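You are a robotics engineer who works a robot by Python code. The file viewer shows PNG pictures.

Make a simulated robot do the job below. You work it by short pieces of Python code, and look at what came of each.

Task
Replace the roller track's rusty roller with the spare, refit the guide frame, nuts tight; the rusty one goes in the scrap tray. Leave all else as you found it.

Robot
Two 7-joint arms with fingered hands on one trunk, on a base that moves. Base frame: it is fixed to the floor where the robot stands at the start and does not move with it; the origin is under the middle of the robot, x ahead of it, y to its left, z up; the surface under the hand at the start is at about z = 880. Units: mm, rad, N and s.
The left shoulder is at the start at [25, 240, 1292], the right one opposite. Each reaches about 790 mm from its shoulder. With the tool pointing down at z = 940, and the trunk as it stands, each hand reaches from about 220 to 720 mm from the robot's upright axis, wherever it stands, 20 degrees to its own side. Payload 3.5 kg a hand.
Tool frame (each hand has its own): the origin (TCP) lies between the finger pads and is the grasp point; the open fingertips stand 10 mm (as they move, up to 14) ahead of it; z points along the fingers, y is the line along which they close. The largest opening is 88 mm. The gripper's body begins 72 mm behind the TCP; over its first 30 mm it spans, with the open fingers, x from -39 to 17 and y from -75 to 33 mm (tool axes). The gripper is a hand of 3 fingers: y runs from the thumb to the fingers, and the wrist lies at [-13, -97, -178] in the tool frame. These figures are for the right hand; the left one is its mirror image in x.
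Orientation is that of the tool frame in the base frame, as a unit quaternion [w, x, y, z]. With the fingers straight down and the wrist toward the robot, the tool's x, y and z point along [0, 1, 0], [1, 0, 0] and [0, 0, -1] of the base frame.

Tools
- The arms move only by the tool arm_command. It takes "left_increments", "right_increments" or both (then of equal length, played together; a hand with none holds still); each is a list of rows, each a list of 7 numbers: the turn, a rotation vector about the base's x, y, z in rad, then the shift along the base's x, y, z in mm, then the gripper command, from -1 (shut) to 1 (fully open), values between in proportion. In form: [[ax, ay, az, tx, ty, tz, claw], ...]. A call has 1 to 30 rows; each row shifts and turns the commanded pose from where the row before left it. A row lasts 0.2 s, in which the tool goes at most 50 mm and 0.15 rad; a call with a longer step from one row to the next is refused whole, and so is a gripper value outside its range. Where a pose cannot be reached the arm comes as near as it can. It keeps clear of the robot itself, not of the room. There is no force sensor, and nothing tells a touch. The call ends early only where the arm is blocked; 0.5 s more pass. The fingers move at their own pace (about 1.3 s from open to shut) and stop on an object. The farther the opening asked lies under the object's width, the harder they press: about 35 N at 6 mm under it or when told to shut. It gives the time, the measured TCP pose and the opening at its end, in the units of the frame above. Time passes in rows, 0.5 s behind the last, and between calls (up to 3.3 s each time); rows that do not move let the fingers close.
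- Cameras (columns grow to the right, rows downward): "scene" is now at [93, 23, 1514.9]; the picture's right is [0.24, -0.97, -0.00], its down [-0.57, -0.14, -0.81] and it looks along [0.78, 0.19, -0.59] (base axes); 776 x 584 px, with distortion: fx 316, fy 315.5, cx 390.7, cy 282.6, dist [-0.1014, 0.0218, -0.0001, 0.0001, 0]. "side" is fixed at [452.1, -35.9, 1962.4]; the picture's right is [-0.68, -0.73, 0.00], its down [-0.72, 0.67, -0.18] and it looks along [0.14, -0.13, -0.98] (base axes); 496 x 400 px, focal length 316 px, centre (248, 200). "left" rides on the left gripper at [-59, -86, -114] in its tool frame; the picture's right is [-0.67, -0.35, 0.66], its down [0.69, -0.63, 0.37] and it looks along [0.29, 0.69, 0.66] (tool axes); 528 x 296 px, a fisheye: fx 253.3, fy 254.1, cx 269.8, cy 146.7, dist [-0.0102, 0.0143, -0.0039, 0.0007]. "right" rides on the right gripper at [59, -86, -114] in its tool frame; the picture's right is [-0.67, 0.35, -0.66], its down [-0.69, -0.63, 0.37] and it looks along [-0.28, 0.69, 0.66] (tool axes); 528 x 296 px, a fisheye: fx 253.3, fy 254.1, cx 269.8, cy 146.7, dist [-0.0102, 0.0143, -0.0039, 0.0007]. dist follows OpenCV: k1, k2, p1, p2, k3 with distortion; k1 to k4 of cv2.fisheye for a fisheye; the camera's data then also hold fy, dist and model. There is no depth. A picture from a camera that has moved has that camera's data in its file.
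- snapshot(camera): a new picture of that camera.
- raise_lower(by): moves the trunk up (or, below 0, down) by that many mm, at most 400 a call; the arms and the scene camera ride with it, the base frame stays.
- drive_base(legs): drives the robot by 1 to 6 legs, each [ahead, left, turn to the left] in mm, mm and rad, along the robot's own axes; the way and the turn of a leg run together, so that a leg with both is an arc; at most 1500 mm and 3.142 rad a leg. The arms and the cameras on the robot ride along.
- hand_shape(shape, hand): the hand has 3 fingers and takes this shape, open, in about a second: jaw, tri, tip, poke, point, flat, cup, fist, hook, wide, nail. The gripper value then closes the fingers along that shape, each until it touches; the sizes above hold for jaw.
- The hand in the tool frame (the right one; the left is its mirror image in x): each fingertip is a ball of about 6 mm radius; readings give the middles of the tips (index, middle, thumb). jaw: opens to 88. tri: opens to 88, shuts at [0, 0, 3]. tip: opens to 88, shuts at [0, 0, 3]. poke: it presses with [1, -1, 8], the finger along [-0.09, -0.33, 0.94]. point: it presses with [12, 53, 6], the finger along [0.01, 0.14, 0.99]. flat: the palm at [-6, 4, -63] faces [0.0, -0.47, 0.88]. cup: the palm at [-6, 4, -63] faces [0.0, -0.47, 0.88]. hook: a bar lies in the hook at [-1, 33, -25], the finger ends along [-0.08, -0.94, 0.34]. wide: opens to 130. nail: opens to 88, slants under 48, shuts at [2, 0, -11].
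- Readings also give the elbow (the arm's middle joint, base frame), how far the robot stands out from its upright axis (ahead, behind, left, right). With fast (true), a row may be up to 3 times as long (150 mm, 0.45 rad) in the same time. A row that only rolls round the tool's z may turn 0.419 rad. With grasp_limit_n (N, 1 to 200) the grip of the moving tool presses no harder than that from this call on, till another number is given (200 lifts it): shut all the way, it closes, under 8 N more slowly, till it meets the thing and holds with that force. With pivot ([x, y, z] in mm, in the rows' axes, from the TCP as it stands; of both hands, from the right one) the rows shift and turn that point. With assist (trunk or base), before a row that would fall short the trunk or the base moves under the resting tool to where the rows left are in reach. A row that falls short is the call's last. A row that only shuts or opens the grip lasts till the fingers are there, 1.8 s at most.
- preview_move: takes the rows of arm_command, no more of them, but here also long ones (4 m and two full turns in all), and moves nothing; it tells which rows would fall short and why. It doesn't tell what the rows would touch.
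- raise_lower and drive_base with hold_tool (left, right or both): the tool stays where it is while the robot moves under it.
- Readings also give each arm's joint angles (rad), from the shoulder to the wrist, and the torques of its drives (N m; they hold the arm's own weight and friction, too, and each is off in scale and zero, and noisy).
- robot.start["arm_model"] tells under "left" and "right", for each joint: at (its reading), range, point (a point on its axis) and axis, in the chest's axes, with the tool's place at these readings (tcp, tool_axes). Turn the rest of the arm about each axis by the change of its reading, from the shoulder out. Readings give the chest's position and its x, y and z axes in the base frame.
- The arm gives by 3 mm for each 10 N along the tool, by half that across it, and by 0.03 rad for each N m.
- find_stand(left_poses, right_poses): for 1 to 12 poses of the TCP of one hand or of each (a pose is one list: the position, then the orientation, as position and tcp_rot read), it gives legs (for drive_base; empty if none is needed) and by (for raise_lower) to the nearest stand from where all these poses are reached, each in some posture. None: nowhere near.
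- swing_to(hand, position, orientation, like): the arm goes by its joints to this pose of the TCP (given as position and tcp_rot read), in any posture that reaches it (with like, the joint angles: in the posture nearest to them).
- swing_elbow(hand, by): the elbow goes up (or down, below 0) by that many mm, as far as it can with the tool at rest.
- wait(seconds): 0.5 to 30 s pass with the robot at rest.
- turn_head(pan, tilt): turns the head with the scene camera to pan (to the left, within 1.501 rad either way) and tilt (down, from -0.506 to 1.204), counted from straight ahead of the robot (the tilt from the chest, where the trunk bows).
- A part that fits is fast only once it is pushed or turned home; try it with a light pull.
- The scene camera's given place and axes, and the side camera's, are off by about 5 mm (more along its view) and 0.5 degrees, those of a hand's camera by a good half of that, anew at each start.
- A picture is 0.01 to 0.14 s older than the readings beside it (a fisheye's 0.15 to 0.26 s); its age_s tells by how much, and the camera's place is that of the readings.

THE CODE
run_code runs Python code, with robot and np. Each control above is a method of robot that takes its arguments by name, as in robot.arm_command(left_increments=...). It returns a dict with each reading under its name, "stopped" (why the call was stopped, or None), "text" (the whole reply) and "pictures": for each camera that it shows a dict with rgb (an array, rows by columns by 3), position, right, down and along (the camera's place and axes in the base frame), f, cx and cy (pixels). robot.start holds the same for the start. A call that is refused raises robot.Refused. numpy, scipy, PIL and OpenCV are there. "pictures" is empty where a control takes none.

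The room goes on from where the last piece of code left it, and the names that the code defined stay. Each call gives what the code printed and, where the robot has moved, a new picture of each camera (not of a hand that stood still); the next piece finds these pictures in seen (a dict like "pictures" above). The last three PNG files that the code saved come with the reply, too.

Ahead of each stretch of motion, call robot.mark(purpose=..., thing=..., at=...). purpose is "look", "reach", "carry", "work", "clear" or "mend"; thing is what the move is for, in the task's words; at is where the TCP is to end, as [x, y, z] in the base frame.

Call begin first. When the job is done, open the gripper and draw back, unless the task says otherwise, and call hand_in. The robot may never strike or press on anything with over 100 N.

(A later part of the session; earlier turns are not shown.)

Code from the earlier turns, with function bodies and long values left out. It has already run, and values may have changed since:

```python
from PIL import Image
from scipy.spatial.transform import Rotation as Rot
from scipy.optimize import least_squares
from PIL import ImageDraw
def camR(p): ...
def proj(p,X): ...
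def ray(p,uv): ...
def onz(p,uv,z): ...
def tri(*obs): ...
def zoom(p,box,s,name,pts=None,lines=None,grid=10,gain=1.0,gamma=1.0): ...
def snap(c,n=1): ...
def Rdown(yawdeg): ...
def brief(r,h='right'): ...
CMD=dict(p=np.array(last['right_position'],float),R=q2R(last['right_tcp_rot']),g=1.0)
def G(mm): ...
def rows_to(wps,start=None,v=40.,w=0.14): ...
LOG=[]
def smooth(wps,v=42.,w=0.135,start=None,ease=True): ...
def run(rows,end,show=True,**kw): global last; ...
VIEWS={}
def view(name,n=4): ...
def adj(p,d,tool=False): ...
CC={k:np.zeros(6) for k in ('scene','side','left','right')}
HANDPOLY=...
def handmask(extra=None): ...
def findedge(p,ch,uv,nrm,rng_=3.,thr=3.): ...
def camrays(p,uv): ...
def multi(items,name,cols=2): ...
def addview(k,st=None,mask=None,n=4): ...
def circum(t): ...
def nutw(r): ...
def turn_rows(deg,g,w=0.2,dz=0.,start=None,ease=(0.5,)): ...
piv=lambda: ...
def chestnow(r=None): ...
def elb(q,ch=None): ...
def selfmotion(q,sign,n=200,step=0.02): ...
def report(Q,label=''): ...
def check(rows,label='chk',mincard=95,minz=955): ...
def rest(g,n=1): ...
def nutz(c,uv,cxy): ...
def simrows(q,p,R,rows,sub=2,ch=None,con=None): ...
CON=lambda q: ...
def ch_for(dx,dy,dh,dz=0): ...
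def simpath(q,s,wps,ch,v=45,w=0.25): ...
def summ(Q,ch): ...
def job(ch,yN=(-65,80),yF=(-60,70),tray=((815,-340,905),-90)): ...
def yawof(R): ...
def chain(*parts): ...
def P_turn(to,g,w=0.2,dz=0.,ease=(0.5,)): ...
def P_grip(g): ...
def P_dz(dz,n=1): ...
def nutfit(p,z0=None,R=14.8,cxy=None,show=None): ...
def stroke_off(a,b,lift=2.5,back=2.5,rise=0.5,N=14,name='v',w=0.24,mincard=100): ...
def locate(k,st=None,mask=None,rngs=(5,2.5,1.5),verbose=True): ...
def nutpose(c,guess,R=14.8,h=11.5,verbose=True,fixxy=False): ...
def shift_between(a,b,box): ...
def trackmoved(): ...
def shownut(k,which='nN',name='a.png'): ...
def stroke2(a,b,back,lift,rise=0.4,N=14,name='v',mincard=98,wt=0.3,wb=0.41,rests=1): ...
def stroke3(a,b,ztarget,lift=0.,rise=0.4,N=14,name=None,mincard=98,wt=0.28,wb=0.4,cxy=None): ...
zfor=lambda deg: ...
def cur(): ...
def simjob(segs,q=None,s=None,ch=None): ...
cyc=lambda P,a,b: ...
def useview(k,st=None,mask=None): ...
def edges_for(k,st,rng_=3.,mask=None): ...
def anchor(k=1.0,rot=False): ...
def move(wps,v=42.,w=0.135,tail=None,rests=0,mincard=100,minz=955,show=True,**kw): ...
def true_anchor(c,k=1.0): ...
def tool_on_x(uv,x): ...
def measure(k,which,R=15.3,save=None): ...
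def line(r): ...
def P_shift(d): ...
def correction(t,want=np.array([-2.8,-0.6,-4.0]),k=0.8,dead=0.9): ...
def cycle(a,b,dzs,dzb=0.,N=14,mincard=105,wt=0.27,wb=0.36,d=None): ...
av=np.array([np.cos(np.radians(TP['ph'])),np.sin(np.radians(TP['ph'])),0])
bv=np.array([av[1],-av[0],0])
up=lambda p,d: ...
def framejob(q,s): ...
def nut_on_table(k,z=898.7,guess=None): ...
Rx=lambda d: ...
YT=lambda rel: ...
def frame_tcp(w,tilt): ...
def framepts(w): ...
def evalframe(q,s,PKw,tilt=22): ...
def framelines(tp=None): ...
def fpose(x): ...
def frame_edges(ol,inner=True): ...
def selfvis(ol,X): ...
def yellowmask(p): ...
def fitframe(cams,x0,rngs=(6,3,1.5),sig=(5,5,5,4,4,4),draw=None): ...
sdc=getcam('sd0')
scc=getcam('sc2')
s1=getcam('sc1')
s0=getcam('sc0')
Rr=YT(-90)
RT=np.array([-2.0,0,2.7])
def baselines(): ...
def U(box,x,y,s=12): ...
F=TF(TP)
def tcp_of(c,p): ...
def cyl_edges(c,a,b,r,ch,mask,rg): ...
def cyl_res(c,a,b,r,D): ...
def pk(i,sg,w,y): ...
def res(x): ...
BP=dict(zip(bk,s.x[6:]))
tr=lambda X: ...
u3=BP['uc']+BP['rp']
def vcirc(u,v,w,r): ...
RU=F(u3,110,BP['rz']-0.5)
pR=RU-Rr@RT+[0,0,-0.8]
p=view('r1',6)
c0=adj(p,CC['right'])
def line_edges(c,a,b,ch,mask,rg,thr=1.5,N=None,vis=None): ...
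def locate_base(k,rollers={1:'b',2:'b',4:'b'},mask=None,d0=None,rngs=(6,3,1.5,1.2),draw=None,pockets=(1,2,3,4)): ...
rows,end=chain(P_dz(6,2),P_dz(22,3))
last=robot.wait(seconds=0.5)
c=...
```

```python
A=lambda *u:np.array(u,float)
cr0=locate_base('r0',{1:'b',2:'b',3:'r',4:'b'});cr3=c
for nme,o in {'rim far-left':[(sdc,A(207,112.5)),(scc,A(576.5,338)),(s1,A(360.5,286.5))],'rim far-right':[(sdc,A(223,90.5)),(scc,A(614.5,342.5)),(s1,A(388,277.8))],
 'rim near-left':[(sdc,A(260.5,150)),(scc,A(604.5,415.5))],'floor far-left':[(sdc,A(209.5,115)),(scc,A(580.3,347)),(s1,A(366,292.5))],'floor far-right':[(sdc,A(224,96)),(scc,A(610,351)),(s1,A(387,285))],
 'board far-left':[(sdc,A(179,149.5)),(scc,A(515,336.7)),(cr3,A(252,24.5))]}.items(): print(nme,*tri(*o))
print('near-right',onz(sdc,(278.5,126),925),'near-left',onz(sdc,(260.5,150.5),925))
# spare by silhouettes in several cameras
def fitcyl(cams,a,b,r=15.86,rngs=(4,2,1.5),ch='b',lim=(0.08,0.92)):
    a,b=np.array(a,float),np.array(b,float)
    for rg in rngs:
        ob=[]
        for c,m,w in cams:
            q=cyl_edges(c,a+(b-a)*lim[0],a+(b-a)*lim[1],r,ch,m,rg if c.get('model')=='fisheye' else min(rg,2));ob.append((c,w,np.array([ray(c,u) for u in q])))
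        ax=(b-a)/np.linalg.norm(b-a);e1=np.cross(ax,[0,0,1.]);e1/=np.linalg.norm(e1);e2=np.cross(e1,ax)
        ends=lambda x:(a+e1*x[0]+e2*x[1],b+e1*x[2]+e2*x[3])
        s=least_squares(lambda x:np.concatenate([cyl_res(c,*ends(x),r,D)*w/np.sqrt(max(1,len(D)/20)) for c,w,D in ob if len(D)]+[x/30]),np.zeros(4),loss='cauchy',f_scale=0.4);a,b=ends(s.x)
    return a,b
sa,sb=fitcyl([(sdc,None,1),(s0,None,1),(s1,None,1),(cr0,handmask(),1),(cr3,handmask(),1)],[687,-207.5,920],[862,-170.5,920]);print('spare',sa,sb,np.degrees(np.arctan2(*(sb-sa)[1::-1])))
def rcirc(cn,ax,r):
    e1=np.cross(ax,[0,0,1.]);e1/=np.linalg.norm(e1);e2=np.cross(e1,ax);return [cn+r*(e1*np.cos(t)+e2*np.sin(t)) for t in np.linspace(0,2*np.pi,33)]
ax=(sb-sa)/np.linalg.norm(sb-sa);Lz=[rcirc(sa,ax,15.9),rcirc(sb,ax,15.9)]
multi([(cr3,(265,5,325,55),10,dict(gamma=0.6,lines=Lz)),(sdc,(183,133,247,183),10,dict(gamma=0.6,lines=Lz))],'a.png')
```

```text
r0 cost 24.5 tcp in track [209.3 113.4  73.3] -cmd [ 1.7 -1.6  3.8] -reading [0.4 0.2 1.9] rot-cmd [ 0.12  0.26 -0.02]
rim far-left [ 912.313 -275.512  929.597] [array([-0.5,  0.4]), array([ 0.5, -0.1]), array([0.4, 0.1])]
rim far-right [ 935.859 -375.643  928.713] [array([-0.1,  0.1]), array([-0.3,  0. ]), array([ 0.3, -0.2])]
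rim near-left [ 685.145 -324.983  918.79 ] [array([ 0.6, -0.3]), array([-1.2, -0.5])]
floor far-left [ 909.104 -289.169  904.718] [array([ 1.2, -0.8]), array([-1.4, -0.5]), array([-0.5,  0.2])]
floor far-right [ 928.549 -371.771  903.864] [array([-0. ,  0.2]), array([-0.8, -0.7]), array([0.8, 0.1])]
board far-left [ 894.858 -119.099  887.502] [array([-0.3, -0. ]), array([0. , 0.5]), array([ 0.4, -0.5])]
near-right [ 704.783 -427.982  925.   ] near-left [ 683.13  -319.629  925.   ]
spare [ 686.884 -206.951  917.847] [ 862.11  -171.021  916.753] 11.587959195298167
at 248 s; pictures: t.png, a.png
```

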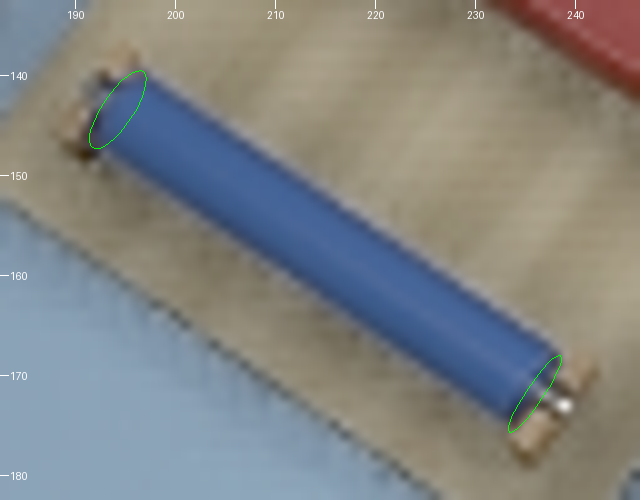

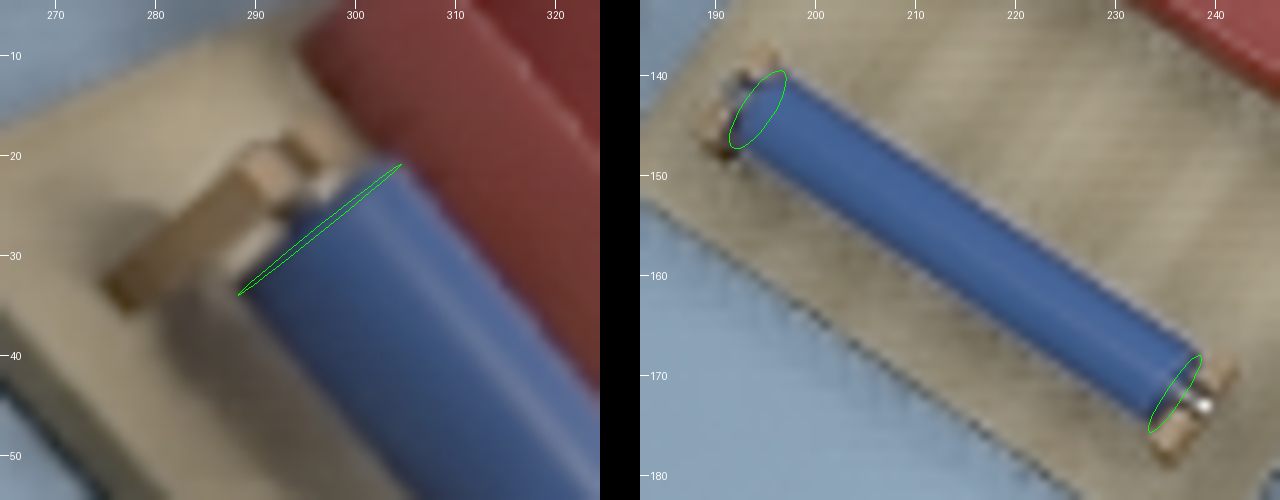

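```python
Rs=Rdown(11.6-90);a2=np.array([np.cos(np.radians(11.6)),np.sin(np.radians(11.6)),0]);b2_=np.array([a2[1],-a2[0],0])
TC=np.array([809,-349.7,0])+2.4*a2-6*b2_
robot.mark(purpose='carry',thing='rusty roller',at=[float(TC[0]),float(TC[1]),908])
r=move([((746,72,972),None,None),((785,-150,985),None,None),(TC+[-3,14,975],Rs,None),(TC+[0,0,945],None,None)],tail=[(TC+[0,0,922],None,None,12)],v=40,show=False,mincard=100)
last=robot.wait(seconds=0.5);brief(last)
p=view('t0');zoom(adj(p,CC['right']),(0,0,528,296),3,'a.png',gamma=0.6,grid=20)
zoom(snap('side',3),(195,80,315,200),7,'b.png',gamma=0.7)
```

```text
chk card 104 elbow zmin 1047 elbow0 [ 437.  129. 1069.] elbow1 [ 514. -147. 1079.] limit margin j3 0.55
t 252.8 stopped None pos [810.7, -343.1, 919.6] gap 21.9
 yaw(rel) -92.48 z axis [ 0.002  0.    -1.   ] elbow [509.6, -143.0, 1079.7]
 q [-0.304, 0.614, 1.967, 1.058, 0.028, -1.658, 1.499] tau [-7.47, 13.21, 0.81, 5.03, -0.34, 0.16, 0.02]
 tips [[3.9, 16.1, 3.8], [-8.3, 17.0, 3.1], [-0.1, -18.7, 2.1]] base [76.6, -73.0, 1.604] chest [79.9, -94.2, 1290.8]
at 253 s; pictures: scene, right, side, a.png, b.png
```

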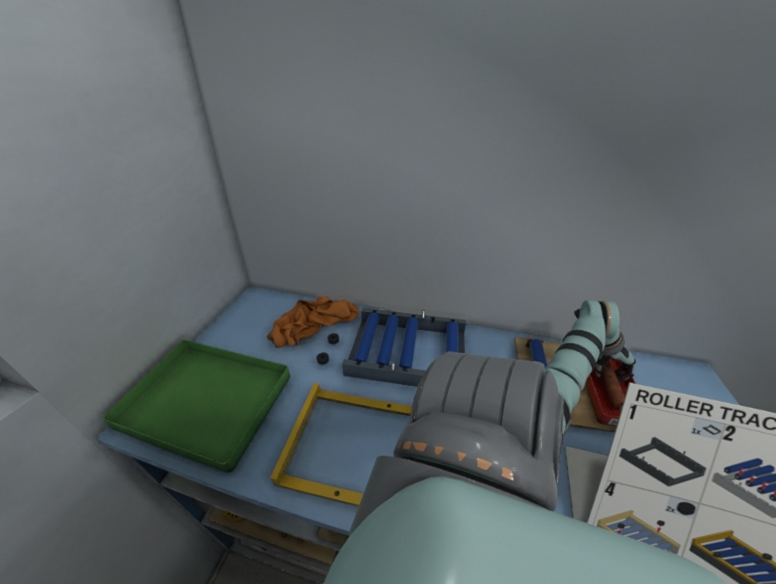

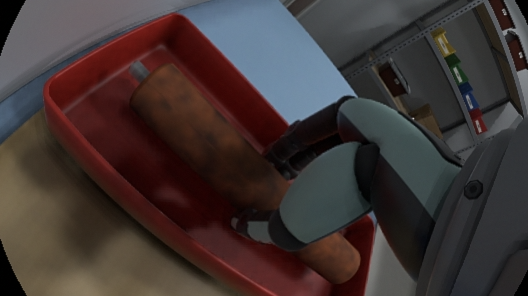

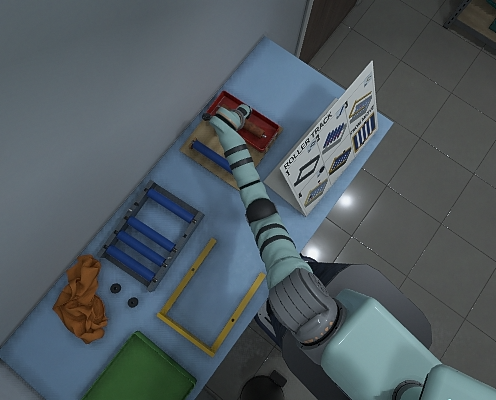

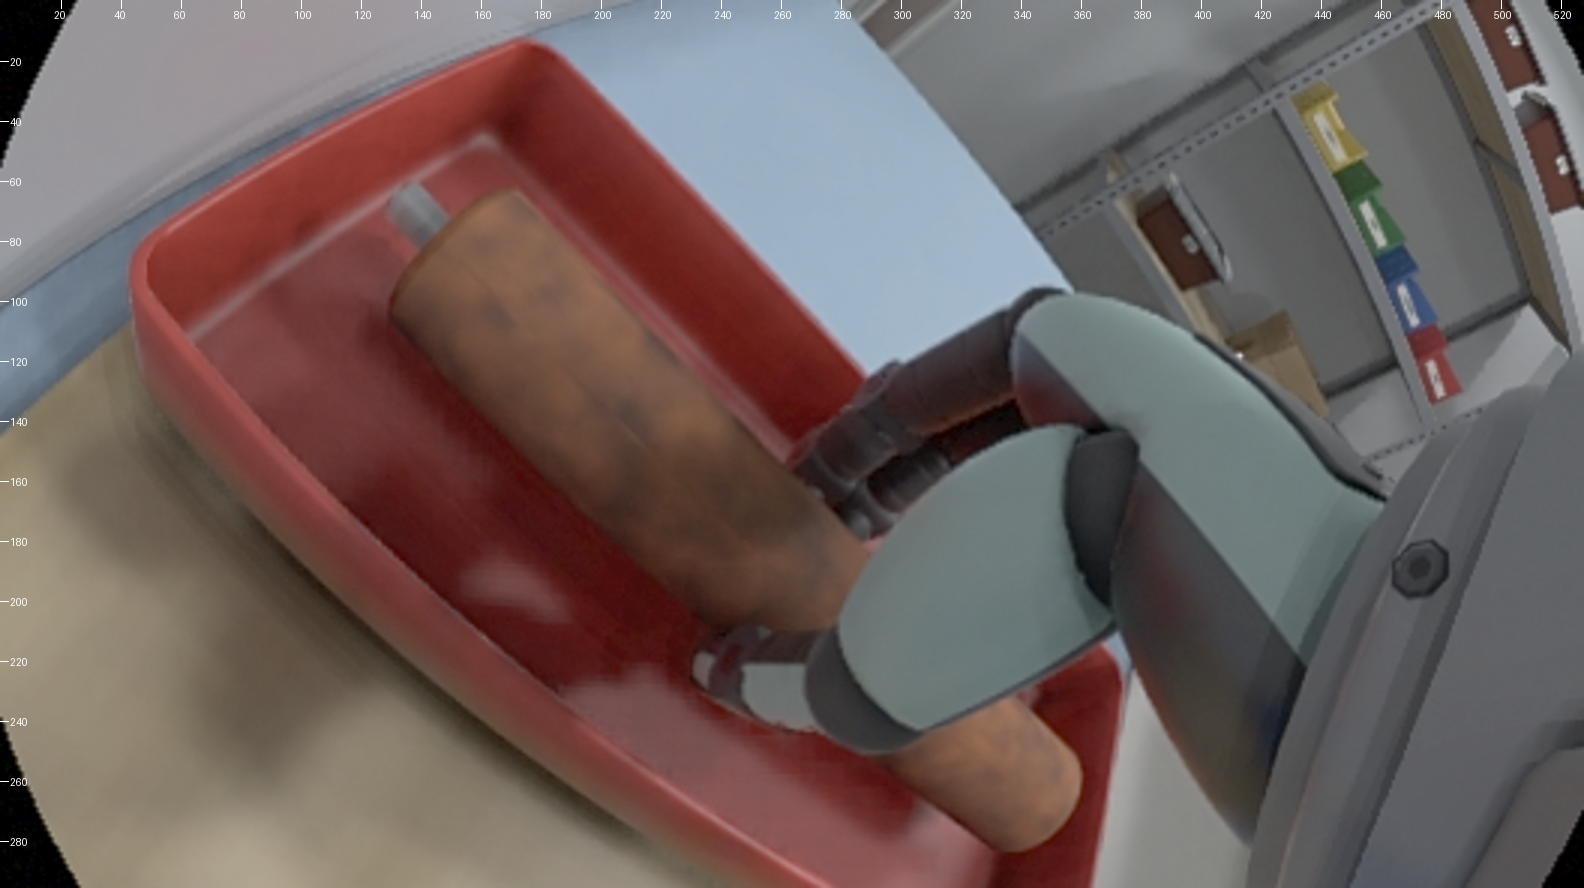

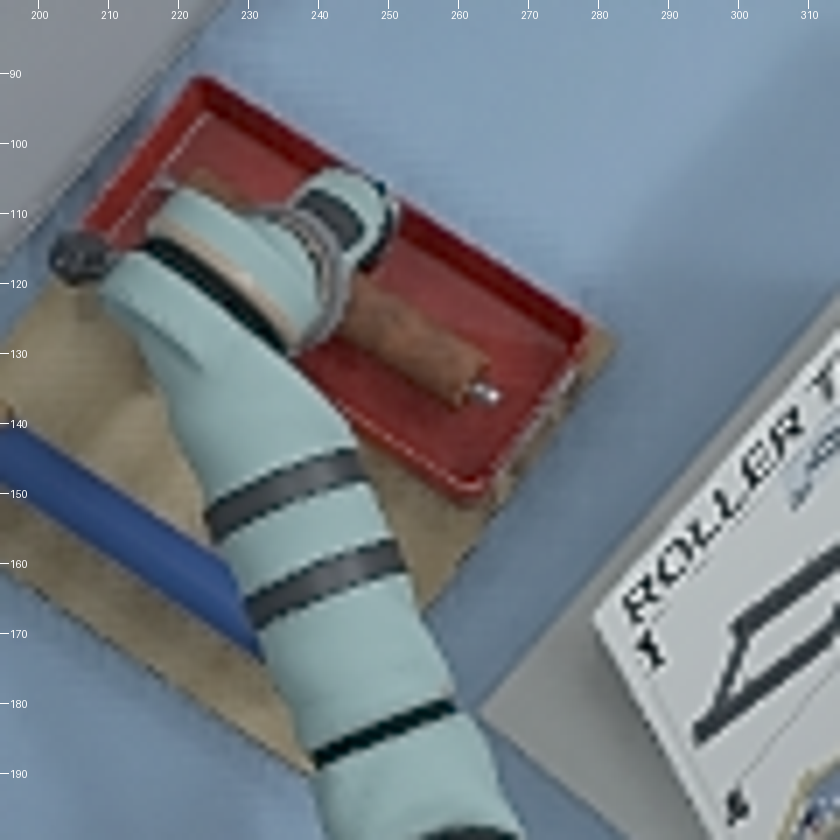

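```python
import inspect
s1=snap('scene',2);s2=snap('side',2);s3=snap('right',2)
zoom(s1,(0,0,776,584),1.6,'/tmp/a.png',grid=50);zoom(s2,(0,0,496,400),2.4,'/tmp/b.png',grid=50);zoom(s3,(0,0,528,296),2.4,'/tmp/c.png',grid=50,gamma=0.7)
```

```text
at 253 s; pictures: a.png, b.png, c.png
```

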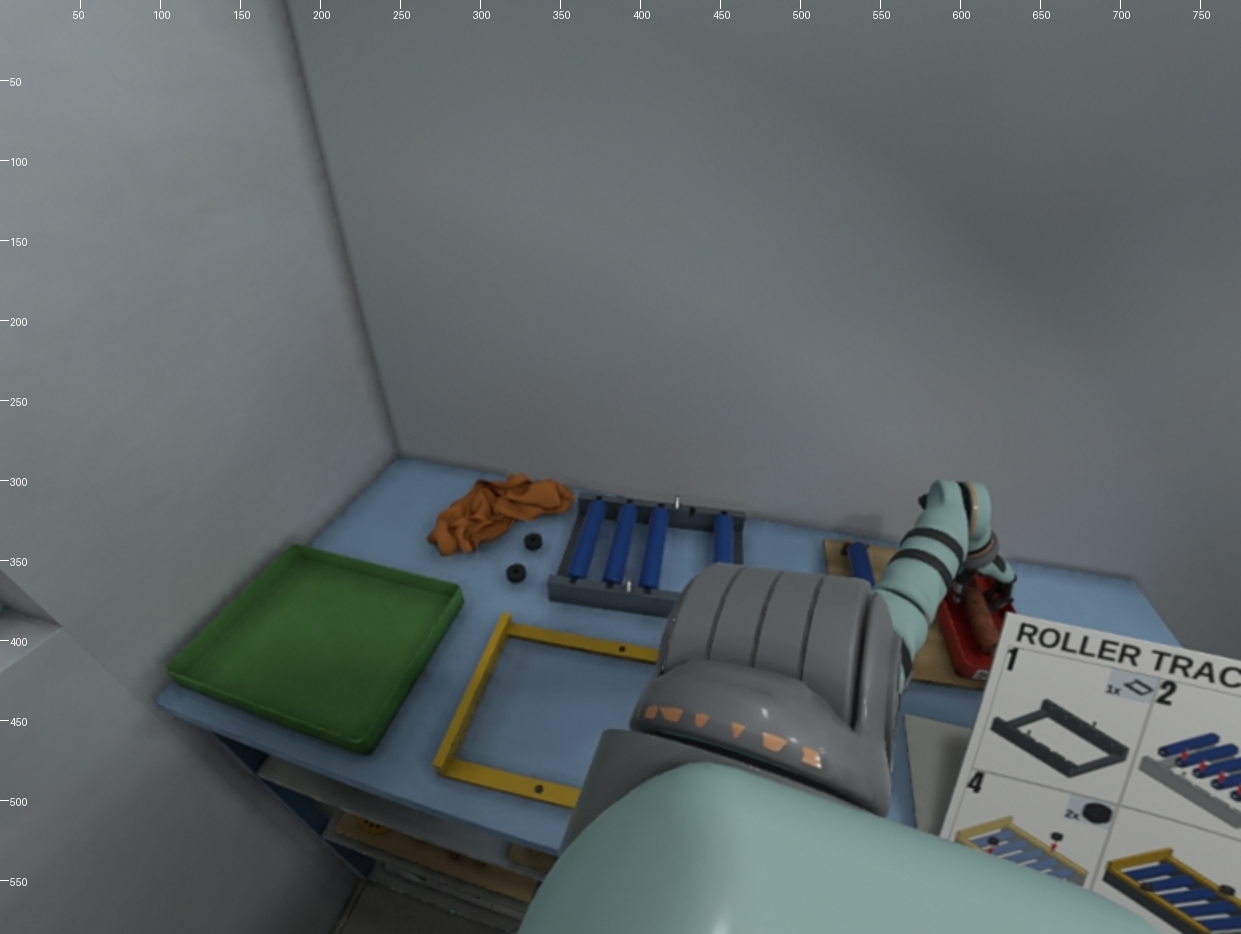

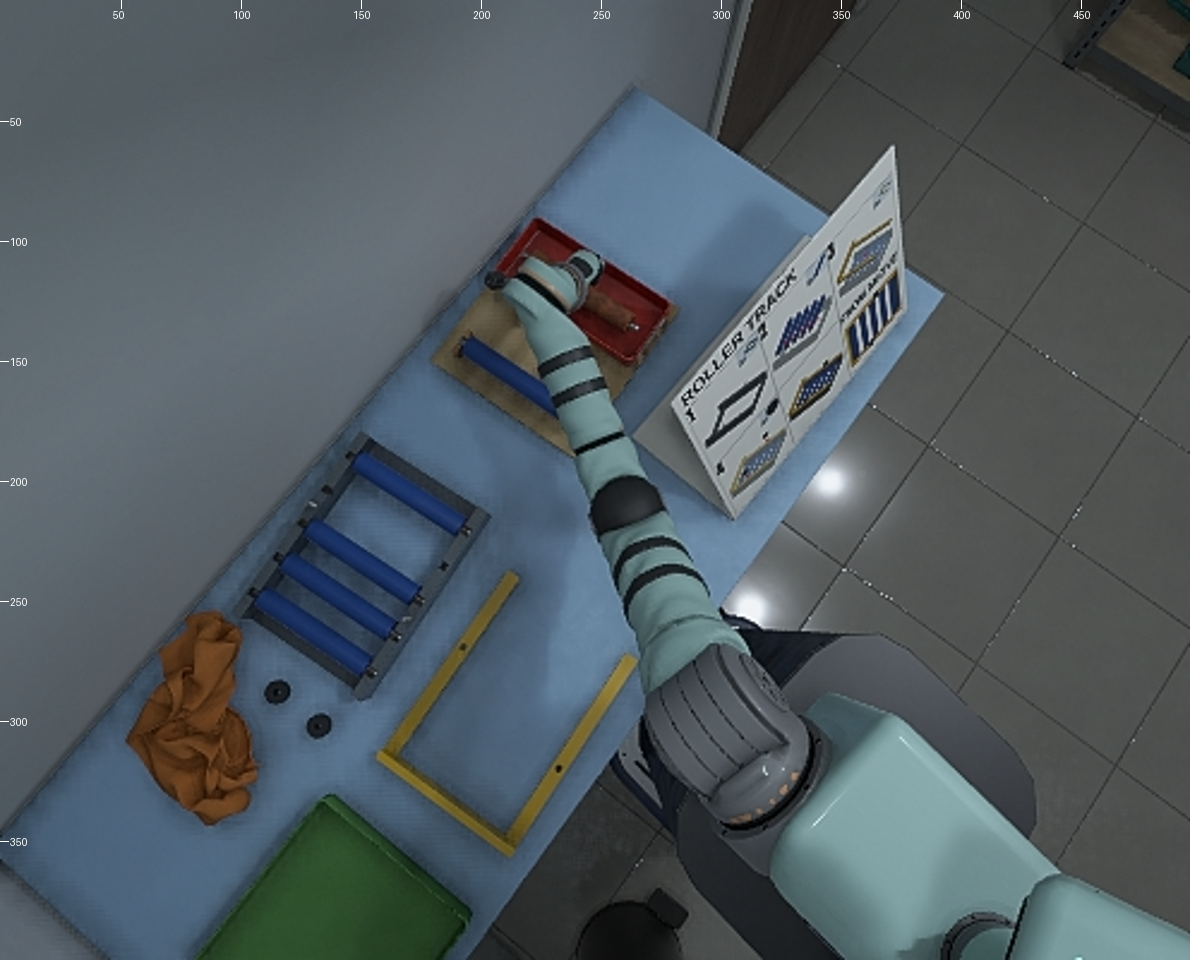

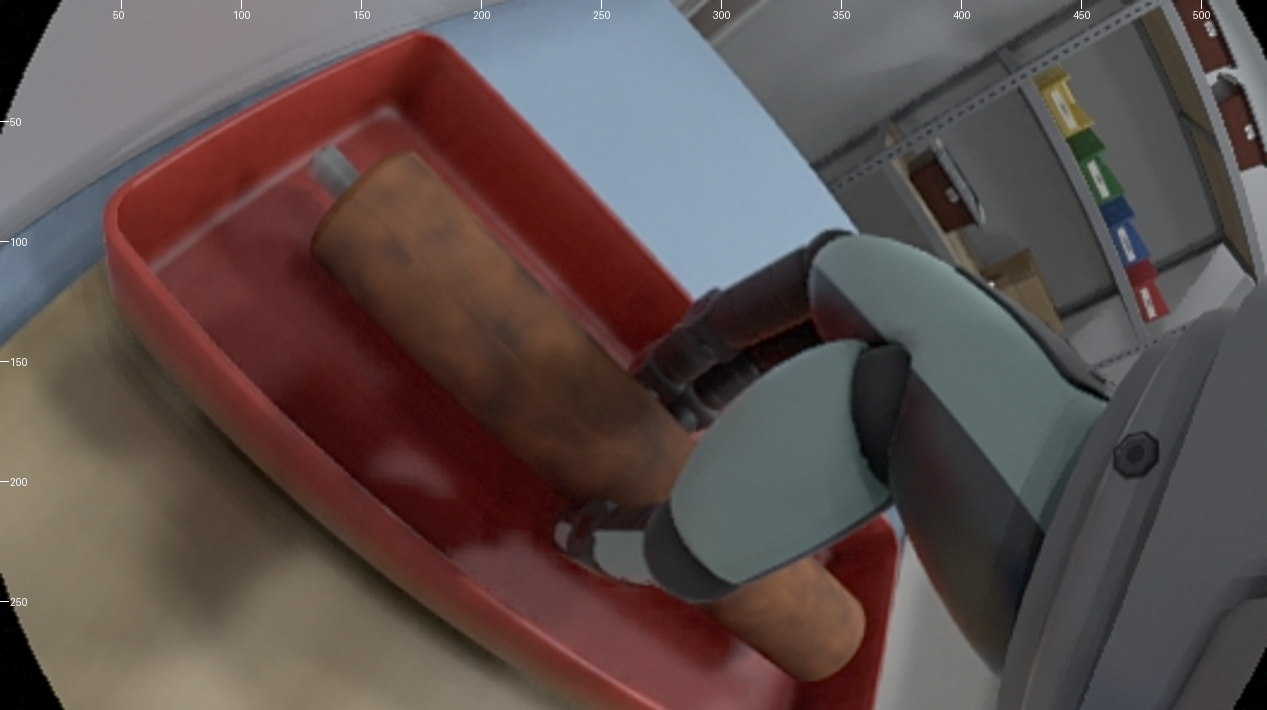

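```python
for k in ['r1','r2','r3','t0']:
    p=VIEWS[k];print(k,p['tcp'],p['tips'].tolist())
print([ (r['time_s'],r['right_finger_gap']) for r in LOG if 20<r['right_finger_gap']<33][:40])
multi([(adj(VIEWS[k],CC['right']),(60,20,400,296),2.2,dict(gamma=0.6,grid=20)) for k in ['r1','r2','r3','t0']],'/tmp/a.png')
```

```text
r1 [741.2  92.3 913.6] [[4.7, 26.8, 4.0], [-9.2, 24.1, 3.2], [0.9, -25.8, 3.7]]
r2 [742.4  89.4 913. ] [[4.7, 17.9, 2.9], [-9.8, 17.1, 2.9], [-0.6, -20.2, 2.0]]
r3 [743.3  90.4 941.9] [[4.7, 17.9, 2.9], [-9.8, 17.1, 2.9], [-0.6, -20.2, 2.0]]
t0 [ 810.7 -343.1  919.6] [[3.9, 16.1, 3.8], [-8.3, 17.0, 3.1], [-0.1, -18.7, 2.1]]
[(25.2, 20.8), (46.1, 24.4), (52.6, 24.3), (59.2, 24.2), (65.6, 23.0), (72.5, 24.5), (78.4, 24.2), (79.1, 24.5), (85.2, 22.3), (91.3, 22.3), (97.8, 22.6), (104.0, 23.5), (104.5, 23.2), (110.5, 24.4), (116.7, 24.5), (118.2, 24.5), (120.3, 23.6), (121.0, 23.6), (131.5, 21.8), (201.4, 24.3), (208.5, 23.9), (212.4, 22.5), (246.2, 22.4), (247.6, 22.4), (252.3, 21.9)]
at 253 s; pictures: t.png, a.png
```

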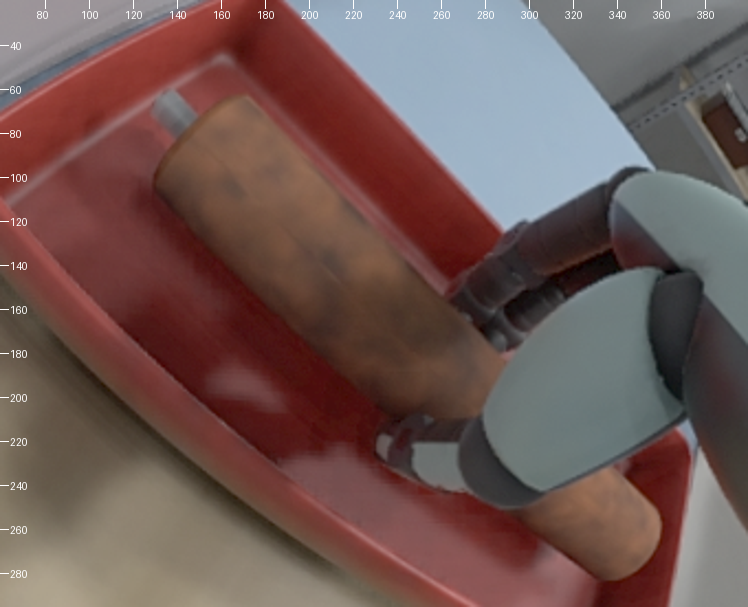

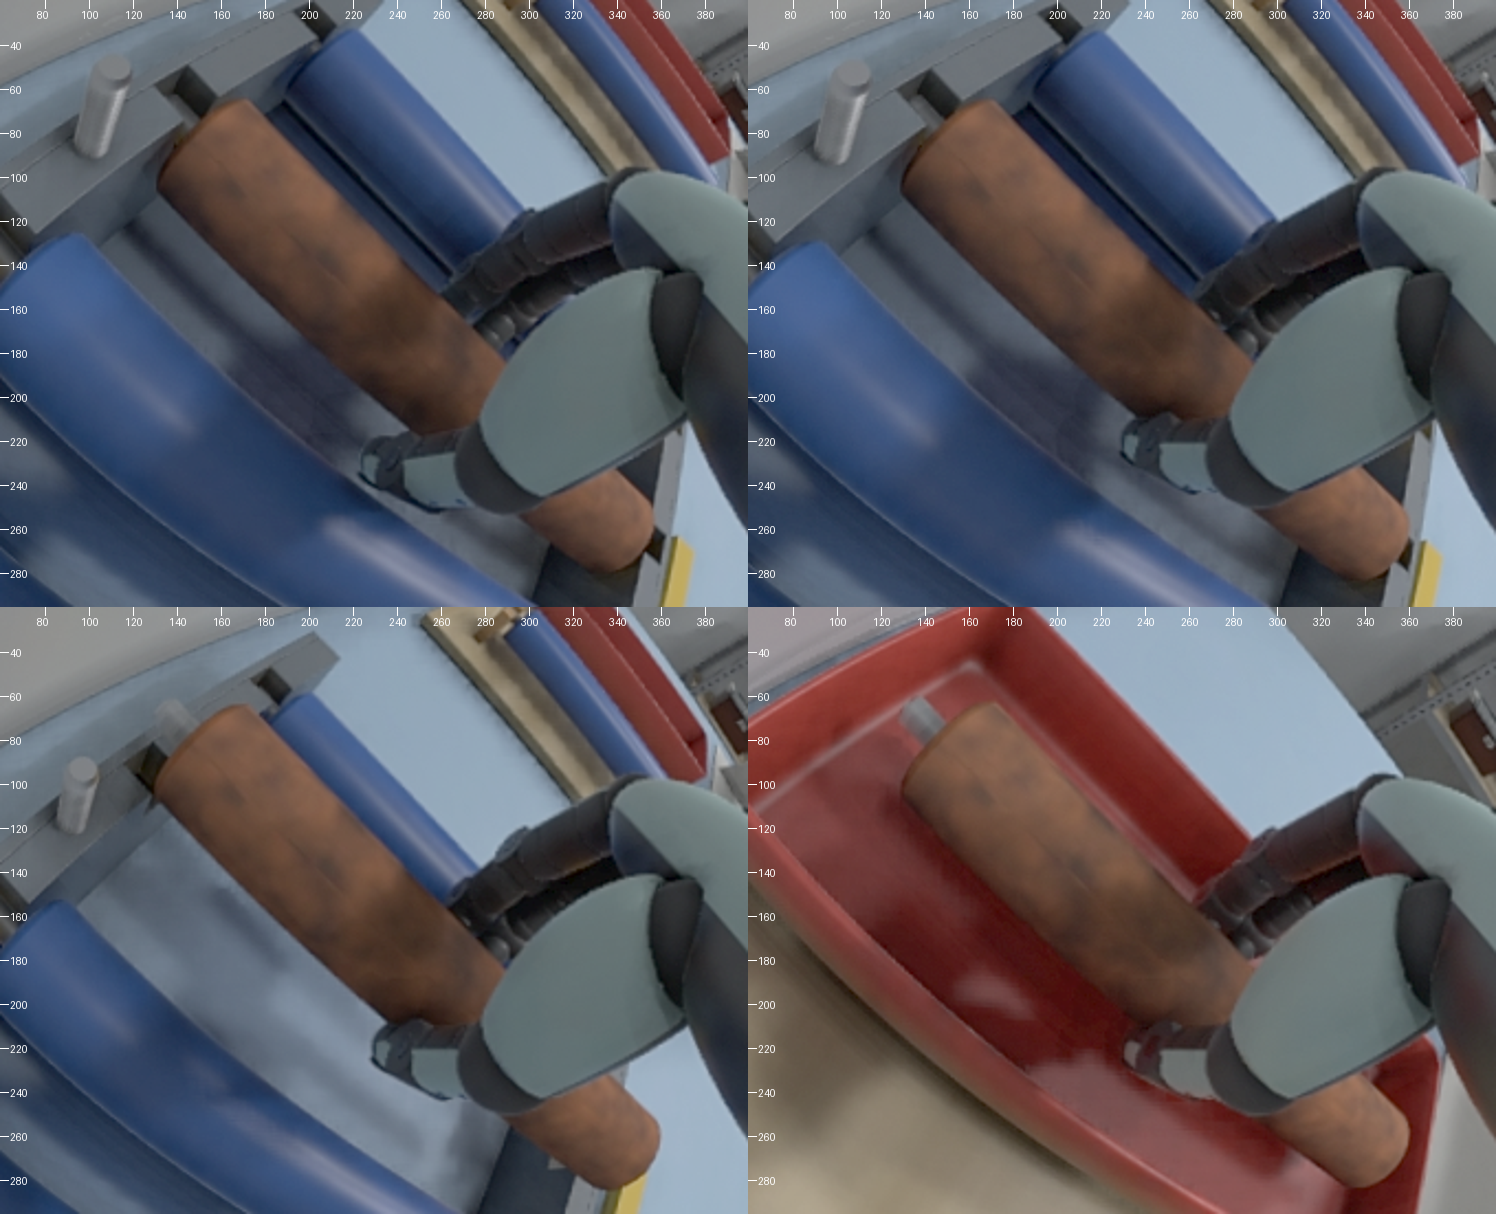

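```python
robot.mark(purpose='carry',thing='rusty roller',at=[810.5,-343.2,906.])
rows=[[0,0,0,0,0,-7,-1],[0,0,0,0,0,-5,-1],[0,0,0,0,0,-2.5,-1]]
run(rows,dict(p=CMD['p']+[0,0,-14.5],R=CMD['R'],g=-1))
p=view('t1',3)
multi([(VIEWS[k],(40,0,400,296),2.2,dict(gamma=0.6,grid=20)) for k in ['t0','t1']],'/tmp/a.png')
```

```text
t 253.7 stopped None pos [810.9, -342.5, 906.9] gap 21.8
 yaw(rel) -92.48 z axis [ 0.004  0.    -1.   ] elbow [508.7, -147.9, 1079.7]
 q [-0.307, 0.607, 1.953, 1.018, 0.016, -1.613, 1.511] tau [-5.93, 10.57, 0.74, 3.86, -0.15, -0.04, 0.0]
 tips [[3.9, 16.1, 3.8], [-8.3, 17.0, 3.1], [-0.1, -18.7, 2.1]] base [76.6, -73.0, 1.604] chest [79.2, -95.1, 1290.7]
 cmd [ 810.145 -343.34   907.5  ] err [ 0.755  0.84  -0.6  ] [ 0.023 -0.228  0.22 ]
at 254 s; pictures: scene, right, side, t.png, a.png
```

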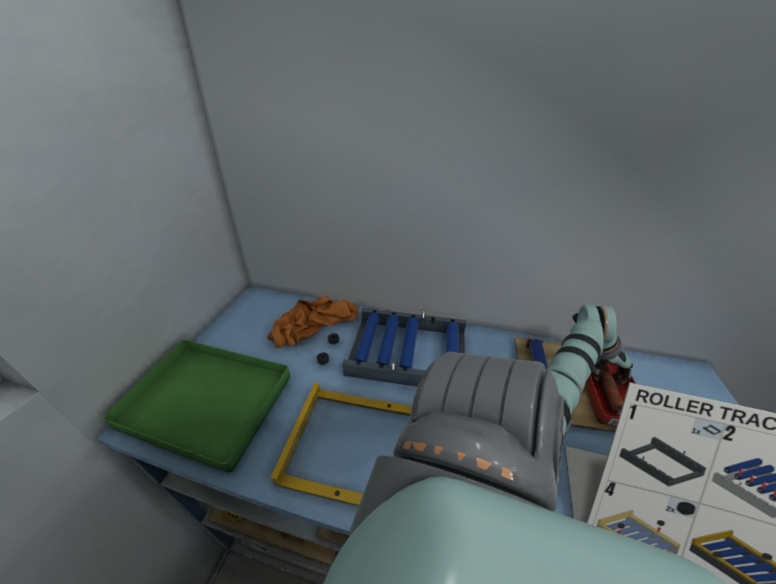

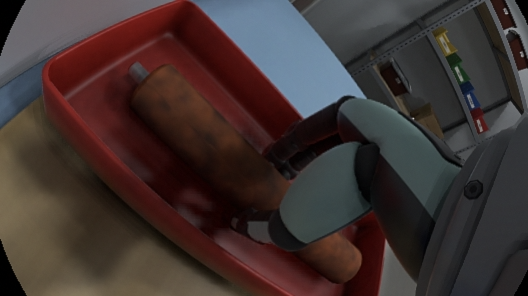

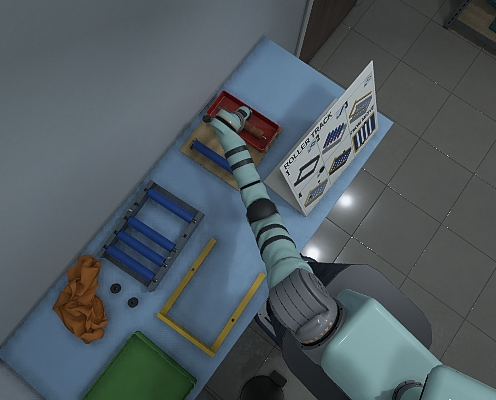

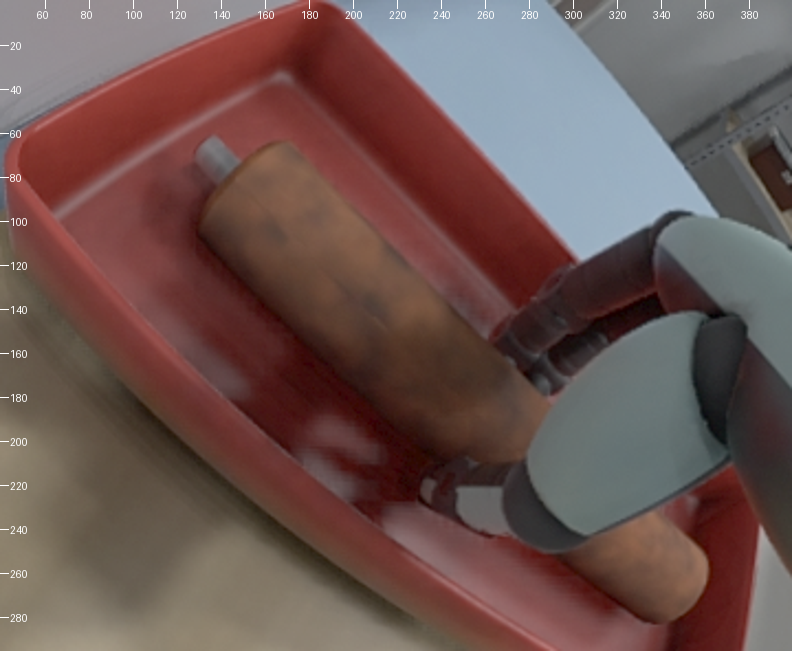

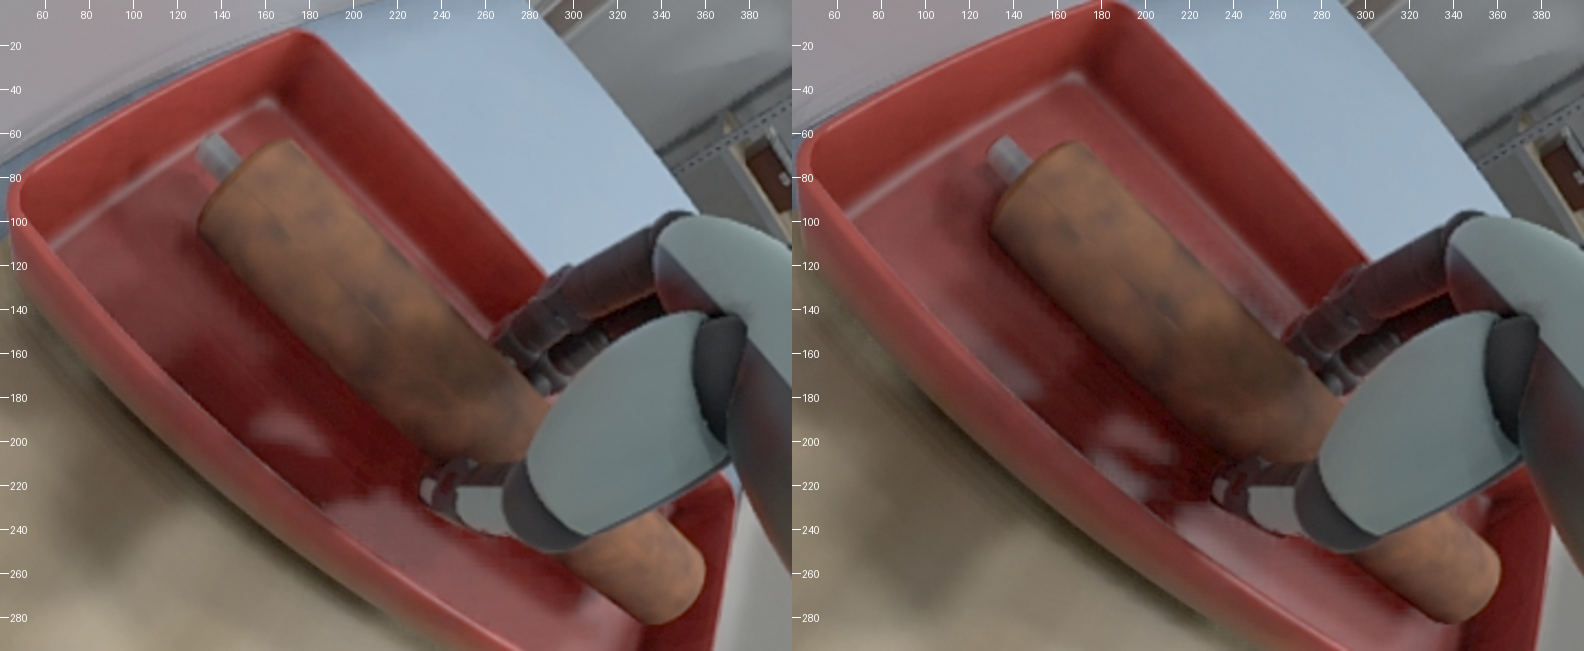

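```python
robot.mark(purpose='clear',thing='rusty roller',at=[808,-335,962])
g=G(39)
r1,e1=chain(P_grip(g))
r2,e2=smooth([((810.3,-343,940),Rs,g),((807,-330,964),Rs,g)],v=26,start=e1)
check(r1+r2,mincard=100)
run(r1+r2,e2)
SP=(sa+sb)/2+ (sb-sa)/np.linalg.norm(sb-sa)*1.0
tgt=SP+Rs[:,0]*2.2;print(SP,tgt)
robot.mark(purpose='reach',thing='spare roller',at=[float(tgt[0]),float(tgt[1]),915.])
move([((790,-245,968),Rs,G(42)),((tgt[0],tgt[1],950),Rs,G(42))],v=40)
last=robot.wait(seconds=0.5)
p=view('s0',4)
zoom(adj(p,CC['right']),(0,0,528,296),2.6,'/tmp/a.png',gamma=0.6,grid=20,lines=[[sa,sb]])
```

```text
chk card 104 elbow zmin 1075 elbow0 [ 511. -149. 1077.] elbow1 [ 517. -132. 1076.] limit margin j3 0.56
t 256.3 stopped None pos [808.6, -329.5, 963.0] gap 37.5
 yaw(rel) -92.48 z axis [ 0.002  0.    -1.   ] elbow [516.8, -129.2, 1076.0]
 q [-0.243, 0.632, 2.012, 1.222, 0.033, -1.822, 1.468] tau [-6.92, 12.95, 0.31, 4.15, -0.23, 0.13, 0.03]
 tips [[5.2, 24.2, 3.8], [-9.0, 25.8, 3.9], [0.3, -26.7, 2.1]] base [76.6, -73.0, 1.604] chest [79.5, -95.1, 1290.7]
 cmd [ 807. -330.  964.] err [ 1.6  0.5 -1. ] [ 0.012 -0.114  0.22 ]
[ 775.477 -188.785  917.294] [ 777.632 -188.343  917.294]
chk card 131 elbow zmin 1036 elbow0 [ 514. -114. 1067.] elbow1 [ 483.  -27. 1037.] limit margin j3 0.57
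t 258.2 stopped None pos [778.4, -189.6, 948.4] gap 40.6
 yaw(rel) -92.48 z axis [ 0.002  0.    -1.   ] elbow [477.9, -29.3, 1038.5]
 q [0.084, 0.478, 1.845, 1.55, -0.094, -2.014, 1.618] tau [-1.92, 11.23, -0.69, 4.2, -0.21, 0.11, -0.01]
 tips [[4.9, 27.0, 3.4], [-8.8, 27.3, 3.4], [0.6, -27.2, 2.6]] base [76.6, -73.0, 1.604] chest [80.7, -94.6, 1289.8]
 cmd [ 777.632 -188.343  950.   ] err [ 0.768 -1.257 -1.6  ] [ 0.012 -0.114  0.22 ]
at 259 s; pictures: scene, right, side, a.png
```

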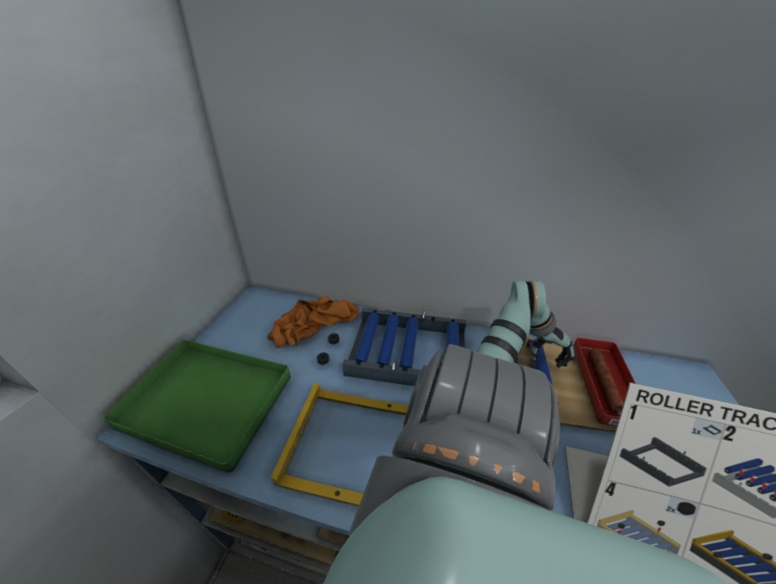

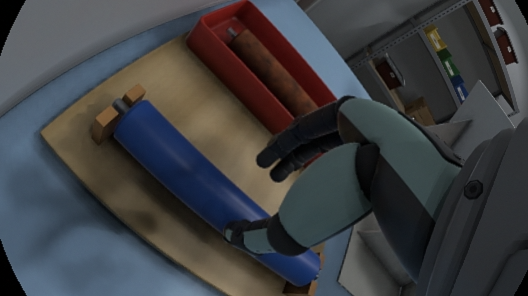

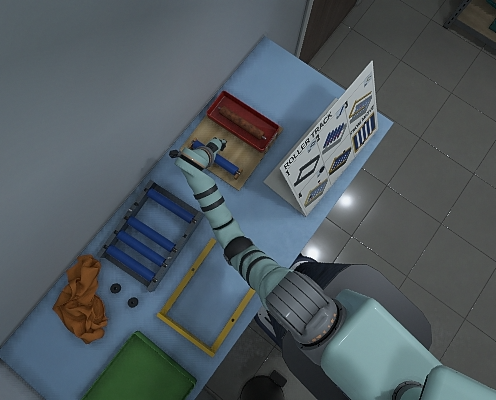

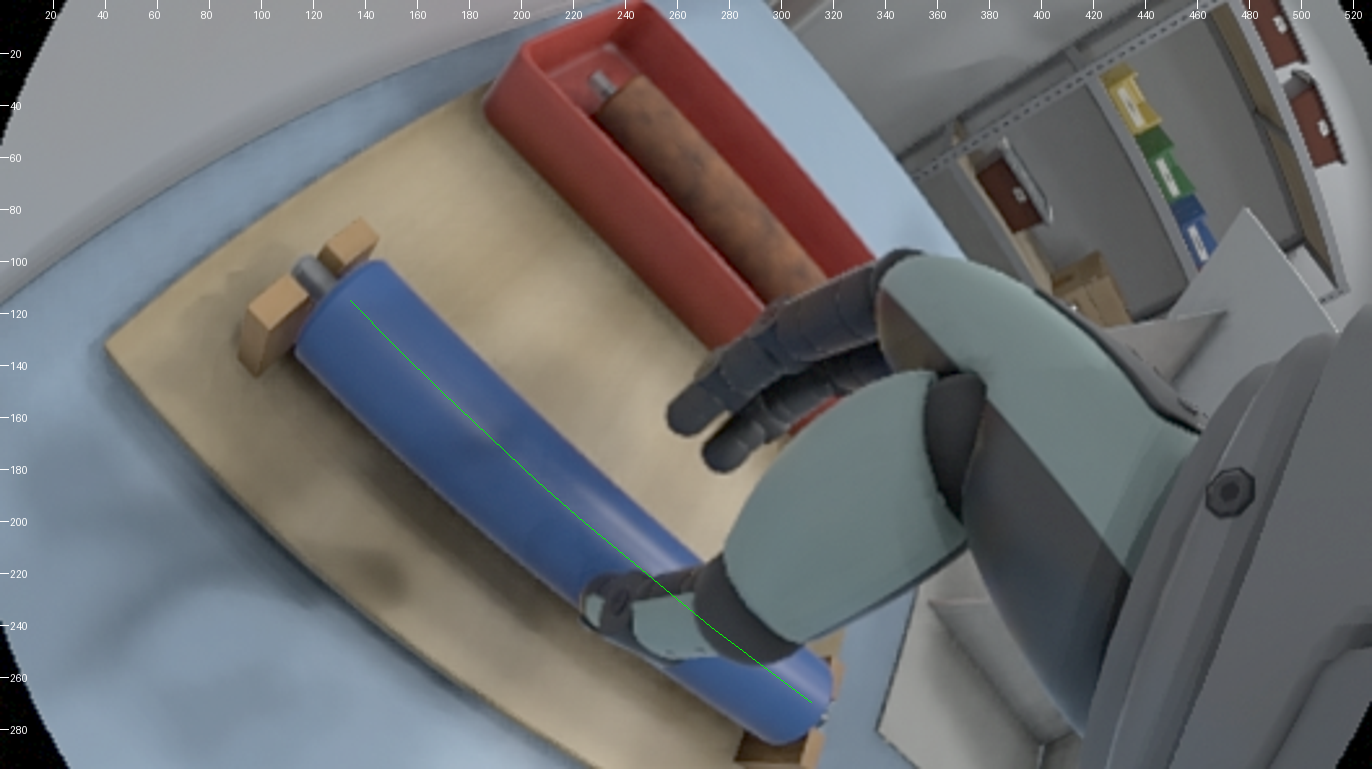

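```python
print(HANDPOLY.tolist())
def rol_outline(c,C,ax,r=15.86,L=179.):
    """silhouette points (3D) of a cylinder and image normals"""
    o=c['position'];e1=np.cross(ax,[0,0,1.]);e1/=np.linalg.norm(e1);e2=np.cross(e1,ax)
    d=(o-C)-ax*((o-C)@ax);D=np.linalg.norm(d);d/=D;s_=np.cross(ax,d);al=np.arccos(r/D);out=[];tg=[];kind=[]
    for sg in(-1,1):
        for t in np.linspace(-L/2+5,L/2-5,50):
            out.append(C+ax*t+r*(d*np.cos(al)+sg*s_*np.sin(al)));tg.append(ax);kind.append(0)
        for th in np.linspace(-al*0.8,al*0.8,18):
            out.append(C+ax*sg*L/2+r*(d*np.cos(th)+s_*np.sin(th)));tg.append(-d*np.sin(th)+s_*np.cos(th));kind.append(sg)
    return np.array(out),np.array(tg),np.array(kind)
def fitroller(c,C,ax,ch='b',mask=None,rngs=(5,3,1.5,1.2),r=15.86,L=179.,draw=None,freeL=False,prior=None):
    C=np.array(C,float);ax=np.array(ax,float)/np.linalg.norm(ax);mask=handmask() if mask is None else mask
    for rg in rngs:
        X,T,K=rol_outline(c,C,ax,r,L);uv=proj(c,X);t=proj(c,X+T*.3)-uv;t/=np.linalg.norm(t,axis=1)[:,None];nr=np.stack([-t[:,1],t[:,0]],1)
        Hh,Ww=c['rgb'].shape[:2];ok=(uv[:,0]>5)&(uv[:,0]<Ww-5)&(uv[:,1]>5)&(uv[:,1]<Hh-5)
        ok&=mask[np.clip(uv[:,1].round().astype(int),0,Hh-1),np.clip(uv[:,0].round().astype(int),0,Ww-1)]==0
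        q,ok2=findedge(c,ch,uv,nr,rg);ok&=ok2
        e1=np.cross(ax,[0,0,1.]);e1/=np.linalg.norm(e1);e2=np.cross(e1,ax)
        def un(x):
            a=ax+e1*x[3]/90+e2*x[4]/90;return C+ax*x[0]+e1*x[1]+e2*x[2],a/np.linalg.norm(a),L+(x[5] if freeL else 0)
        def res(x,raw=False):
            C1,a1,L1=un(x);X1,_,_=rol_outline(c,C1,a1,r,L1);e=((proj(c,X1)-q)*nr).sum(1)[ok]
            return e if raw else np.r_[e,x/20]
        s=least_squares(res,np.zeros(6),loss='cauchy',f_scale=0.5);e=res(s.x,True);C,ax,L=un(s.x)
    if draw:
        zoom(c,(60,20,400,296),4,draw,gamma=0.55,grid=20);im=Image.open(draw);dr=ImageDraw.Draw(im)
        for (u,v),ee in zip(q[ok],e): X_,Y_=(u+.5-60)*4,(v+.5-20)*4;dr.ellipse([X_-1.5,Y_-1.5,X_+1.5,Y_+1.5],fill=(0,255,0) if abs(ee)<.7 else (255,0,0))
        im.save(draw)
    return C,ax,L,np.median(np.abs(e)),[int((K[ok]==k).sum()) for k in(-1,0,1)]
def inhand(k,C0=None,ch='b',**kw):
    p=VIEWS[k];c=adj(p,CC['right']);C0=p['tcp']+p['R']@np.array([-2.3,0,0.]) if C0 is None else C0
    C,ax,L,m,n=fitroller(c,C0,p['R'][:,0],ch,**kw)
    Ct=p['R'].T@(C-p['tcp']);at=p['R'].T@ax
    print(k,'centre',C.round(1),'in tool',Ct.round(2),'axis in tool (deg y,z)',np.degrees(at[1:]).round(2),'L %.1f med %.2f'%(L,m),n)
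    return C,ax,Ct,at
m=handmask([(220,215),(280,212),(300,250),(250,260),(218,240)])
o=inhand('s0',SP,mask=m,draw='/tmp/a.png');o=inhand('s0',SP,mask=m,freeL=True)
```

```text
[[205, 236], [225, 222], [258, 216], [272, 200], [268, 172], [254, 160], [258, 140], [295, 105], [335, 90], [360, 88], [420, 108], [470, 150], [490, 125], [528, 105], [528, 296], [410, 296], [368, 222], [305, 260], [258, 274], [212, 265]]
s0 centre [ 776.3 -187.4  913.3] in tool [-1.65 -2.72 35.22] axis in tool (deg y,z) [-0.56 -1.1 ] L 179.0 med 0.15 [18, 64, 12]
s0 centre [ 777.6 -186.5  914.3] in tool [-0.19 -3.25 34.16] axis in tool (deg y,z) [0.1  0.21] L 175.6 med 0.09 [18, 65, 15]
at 259 s; pictures: a.png
```

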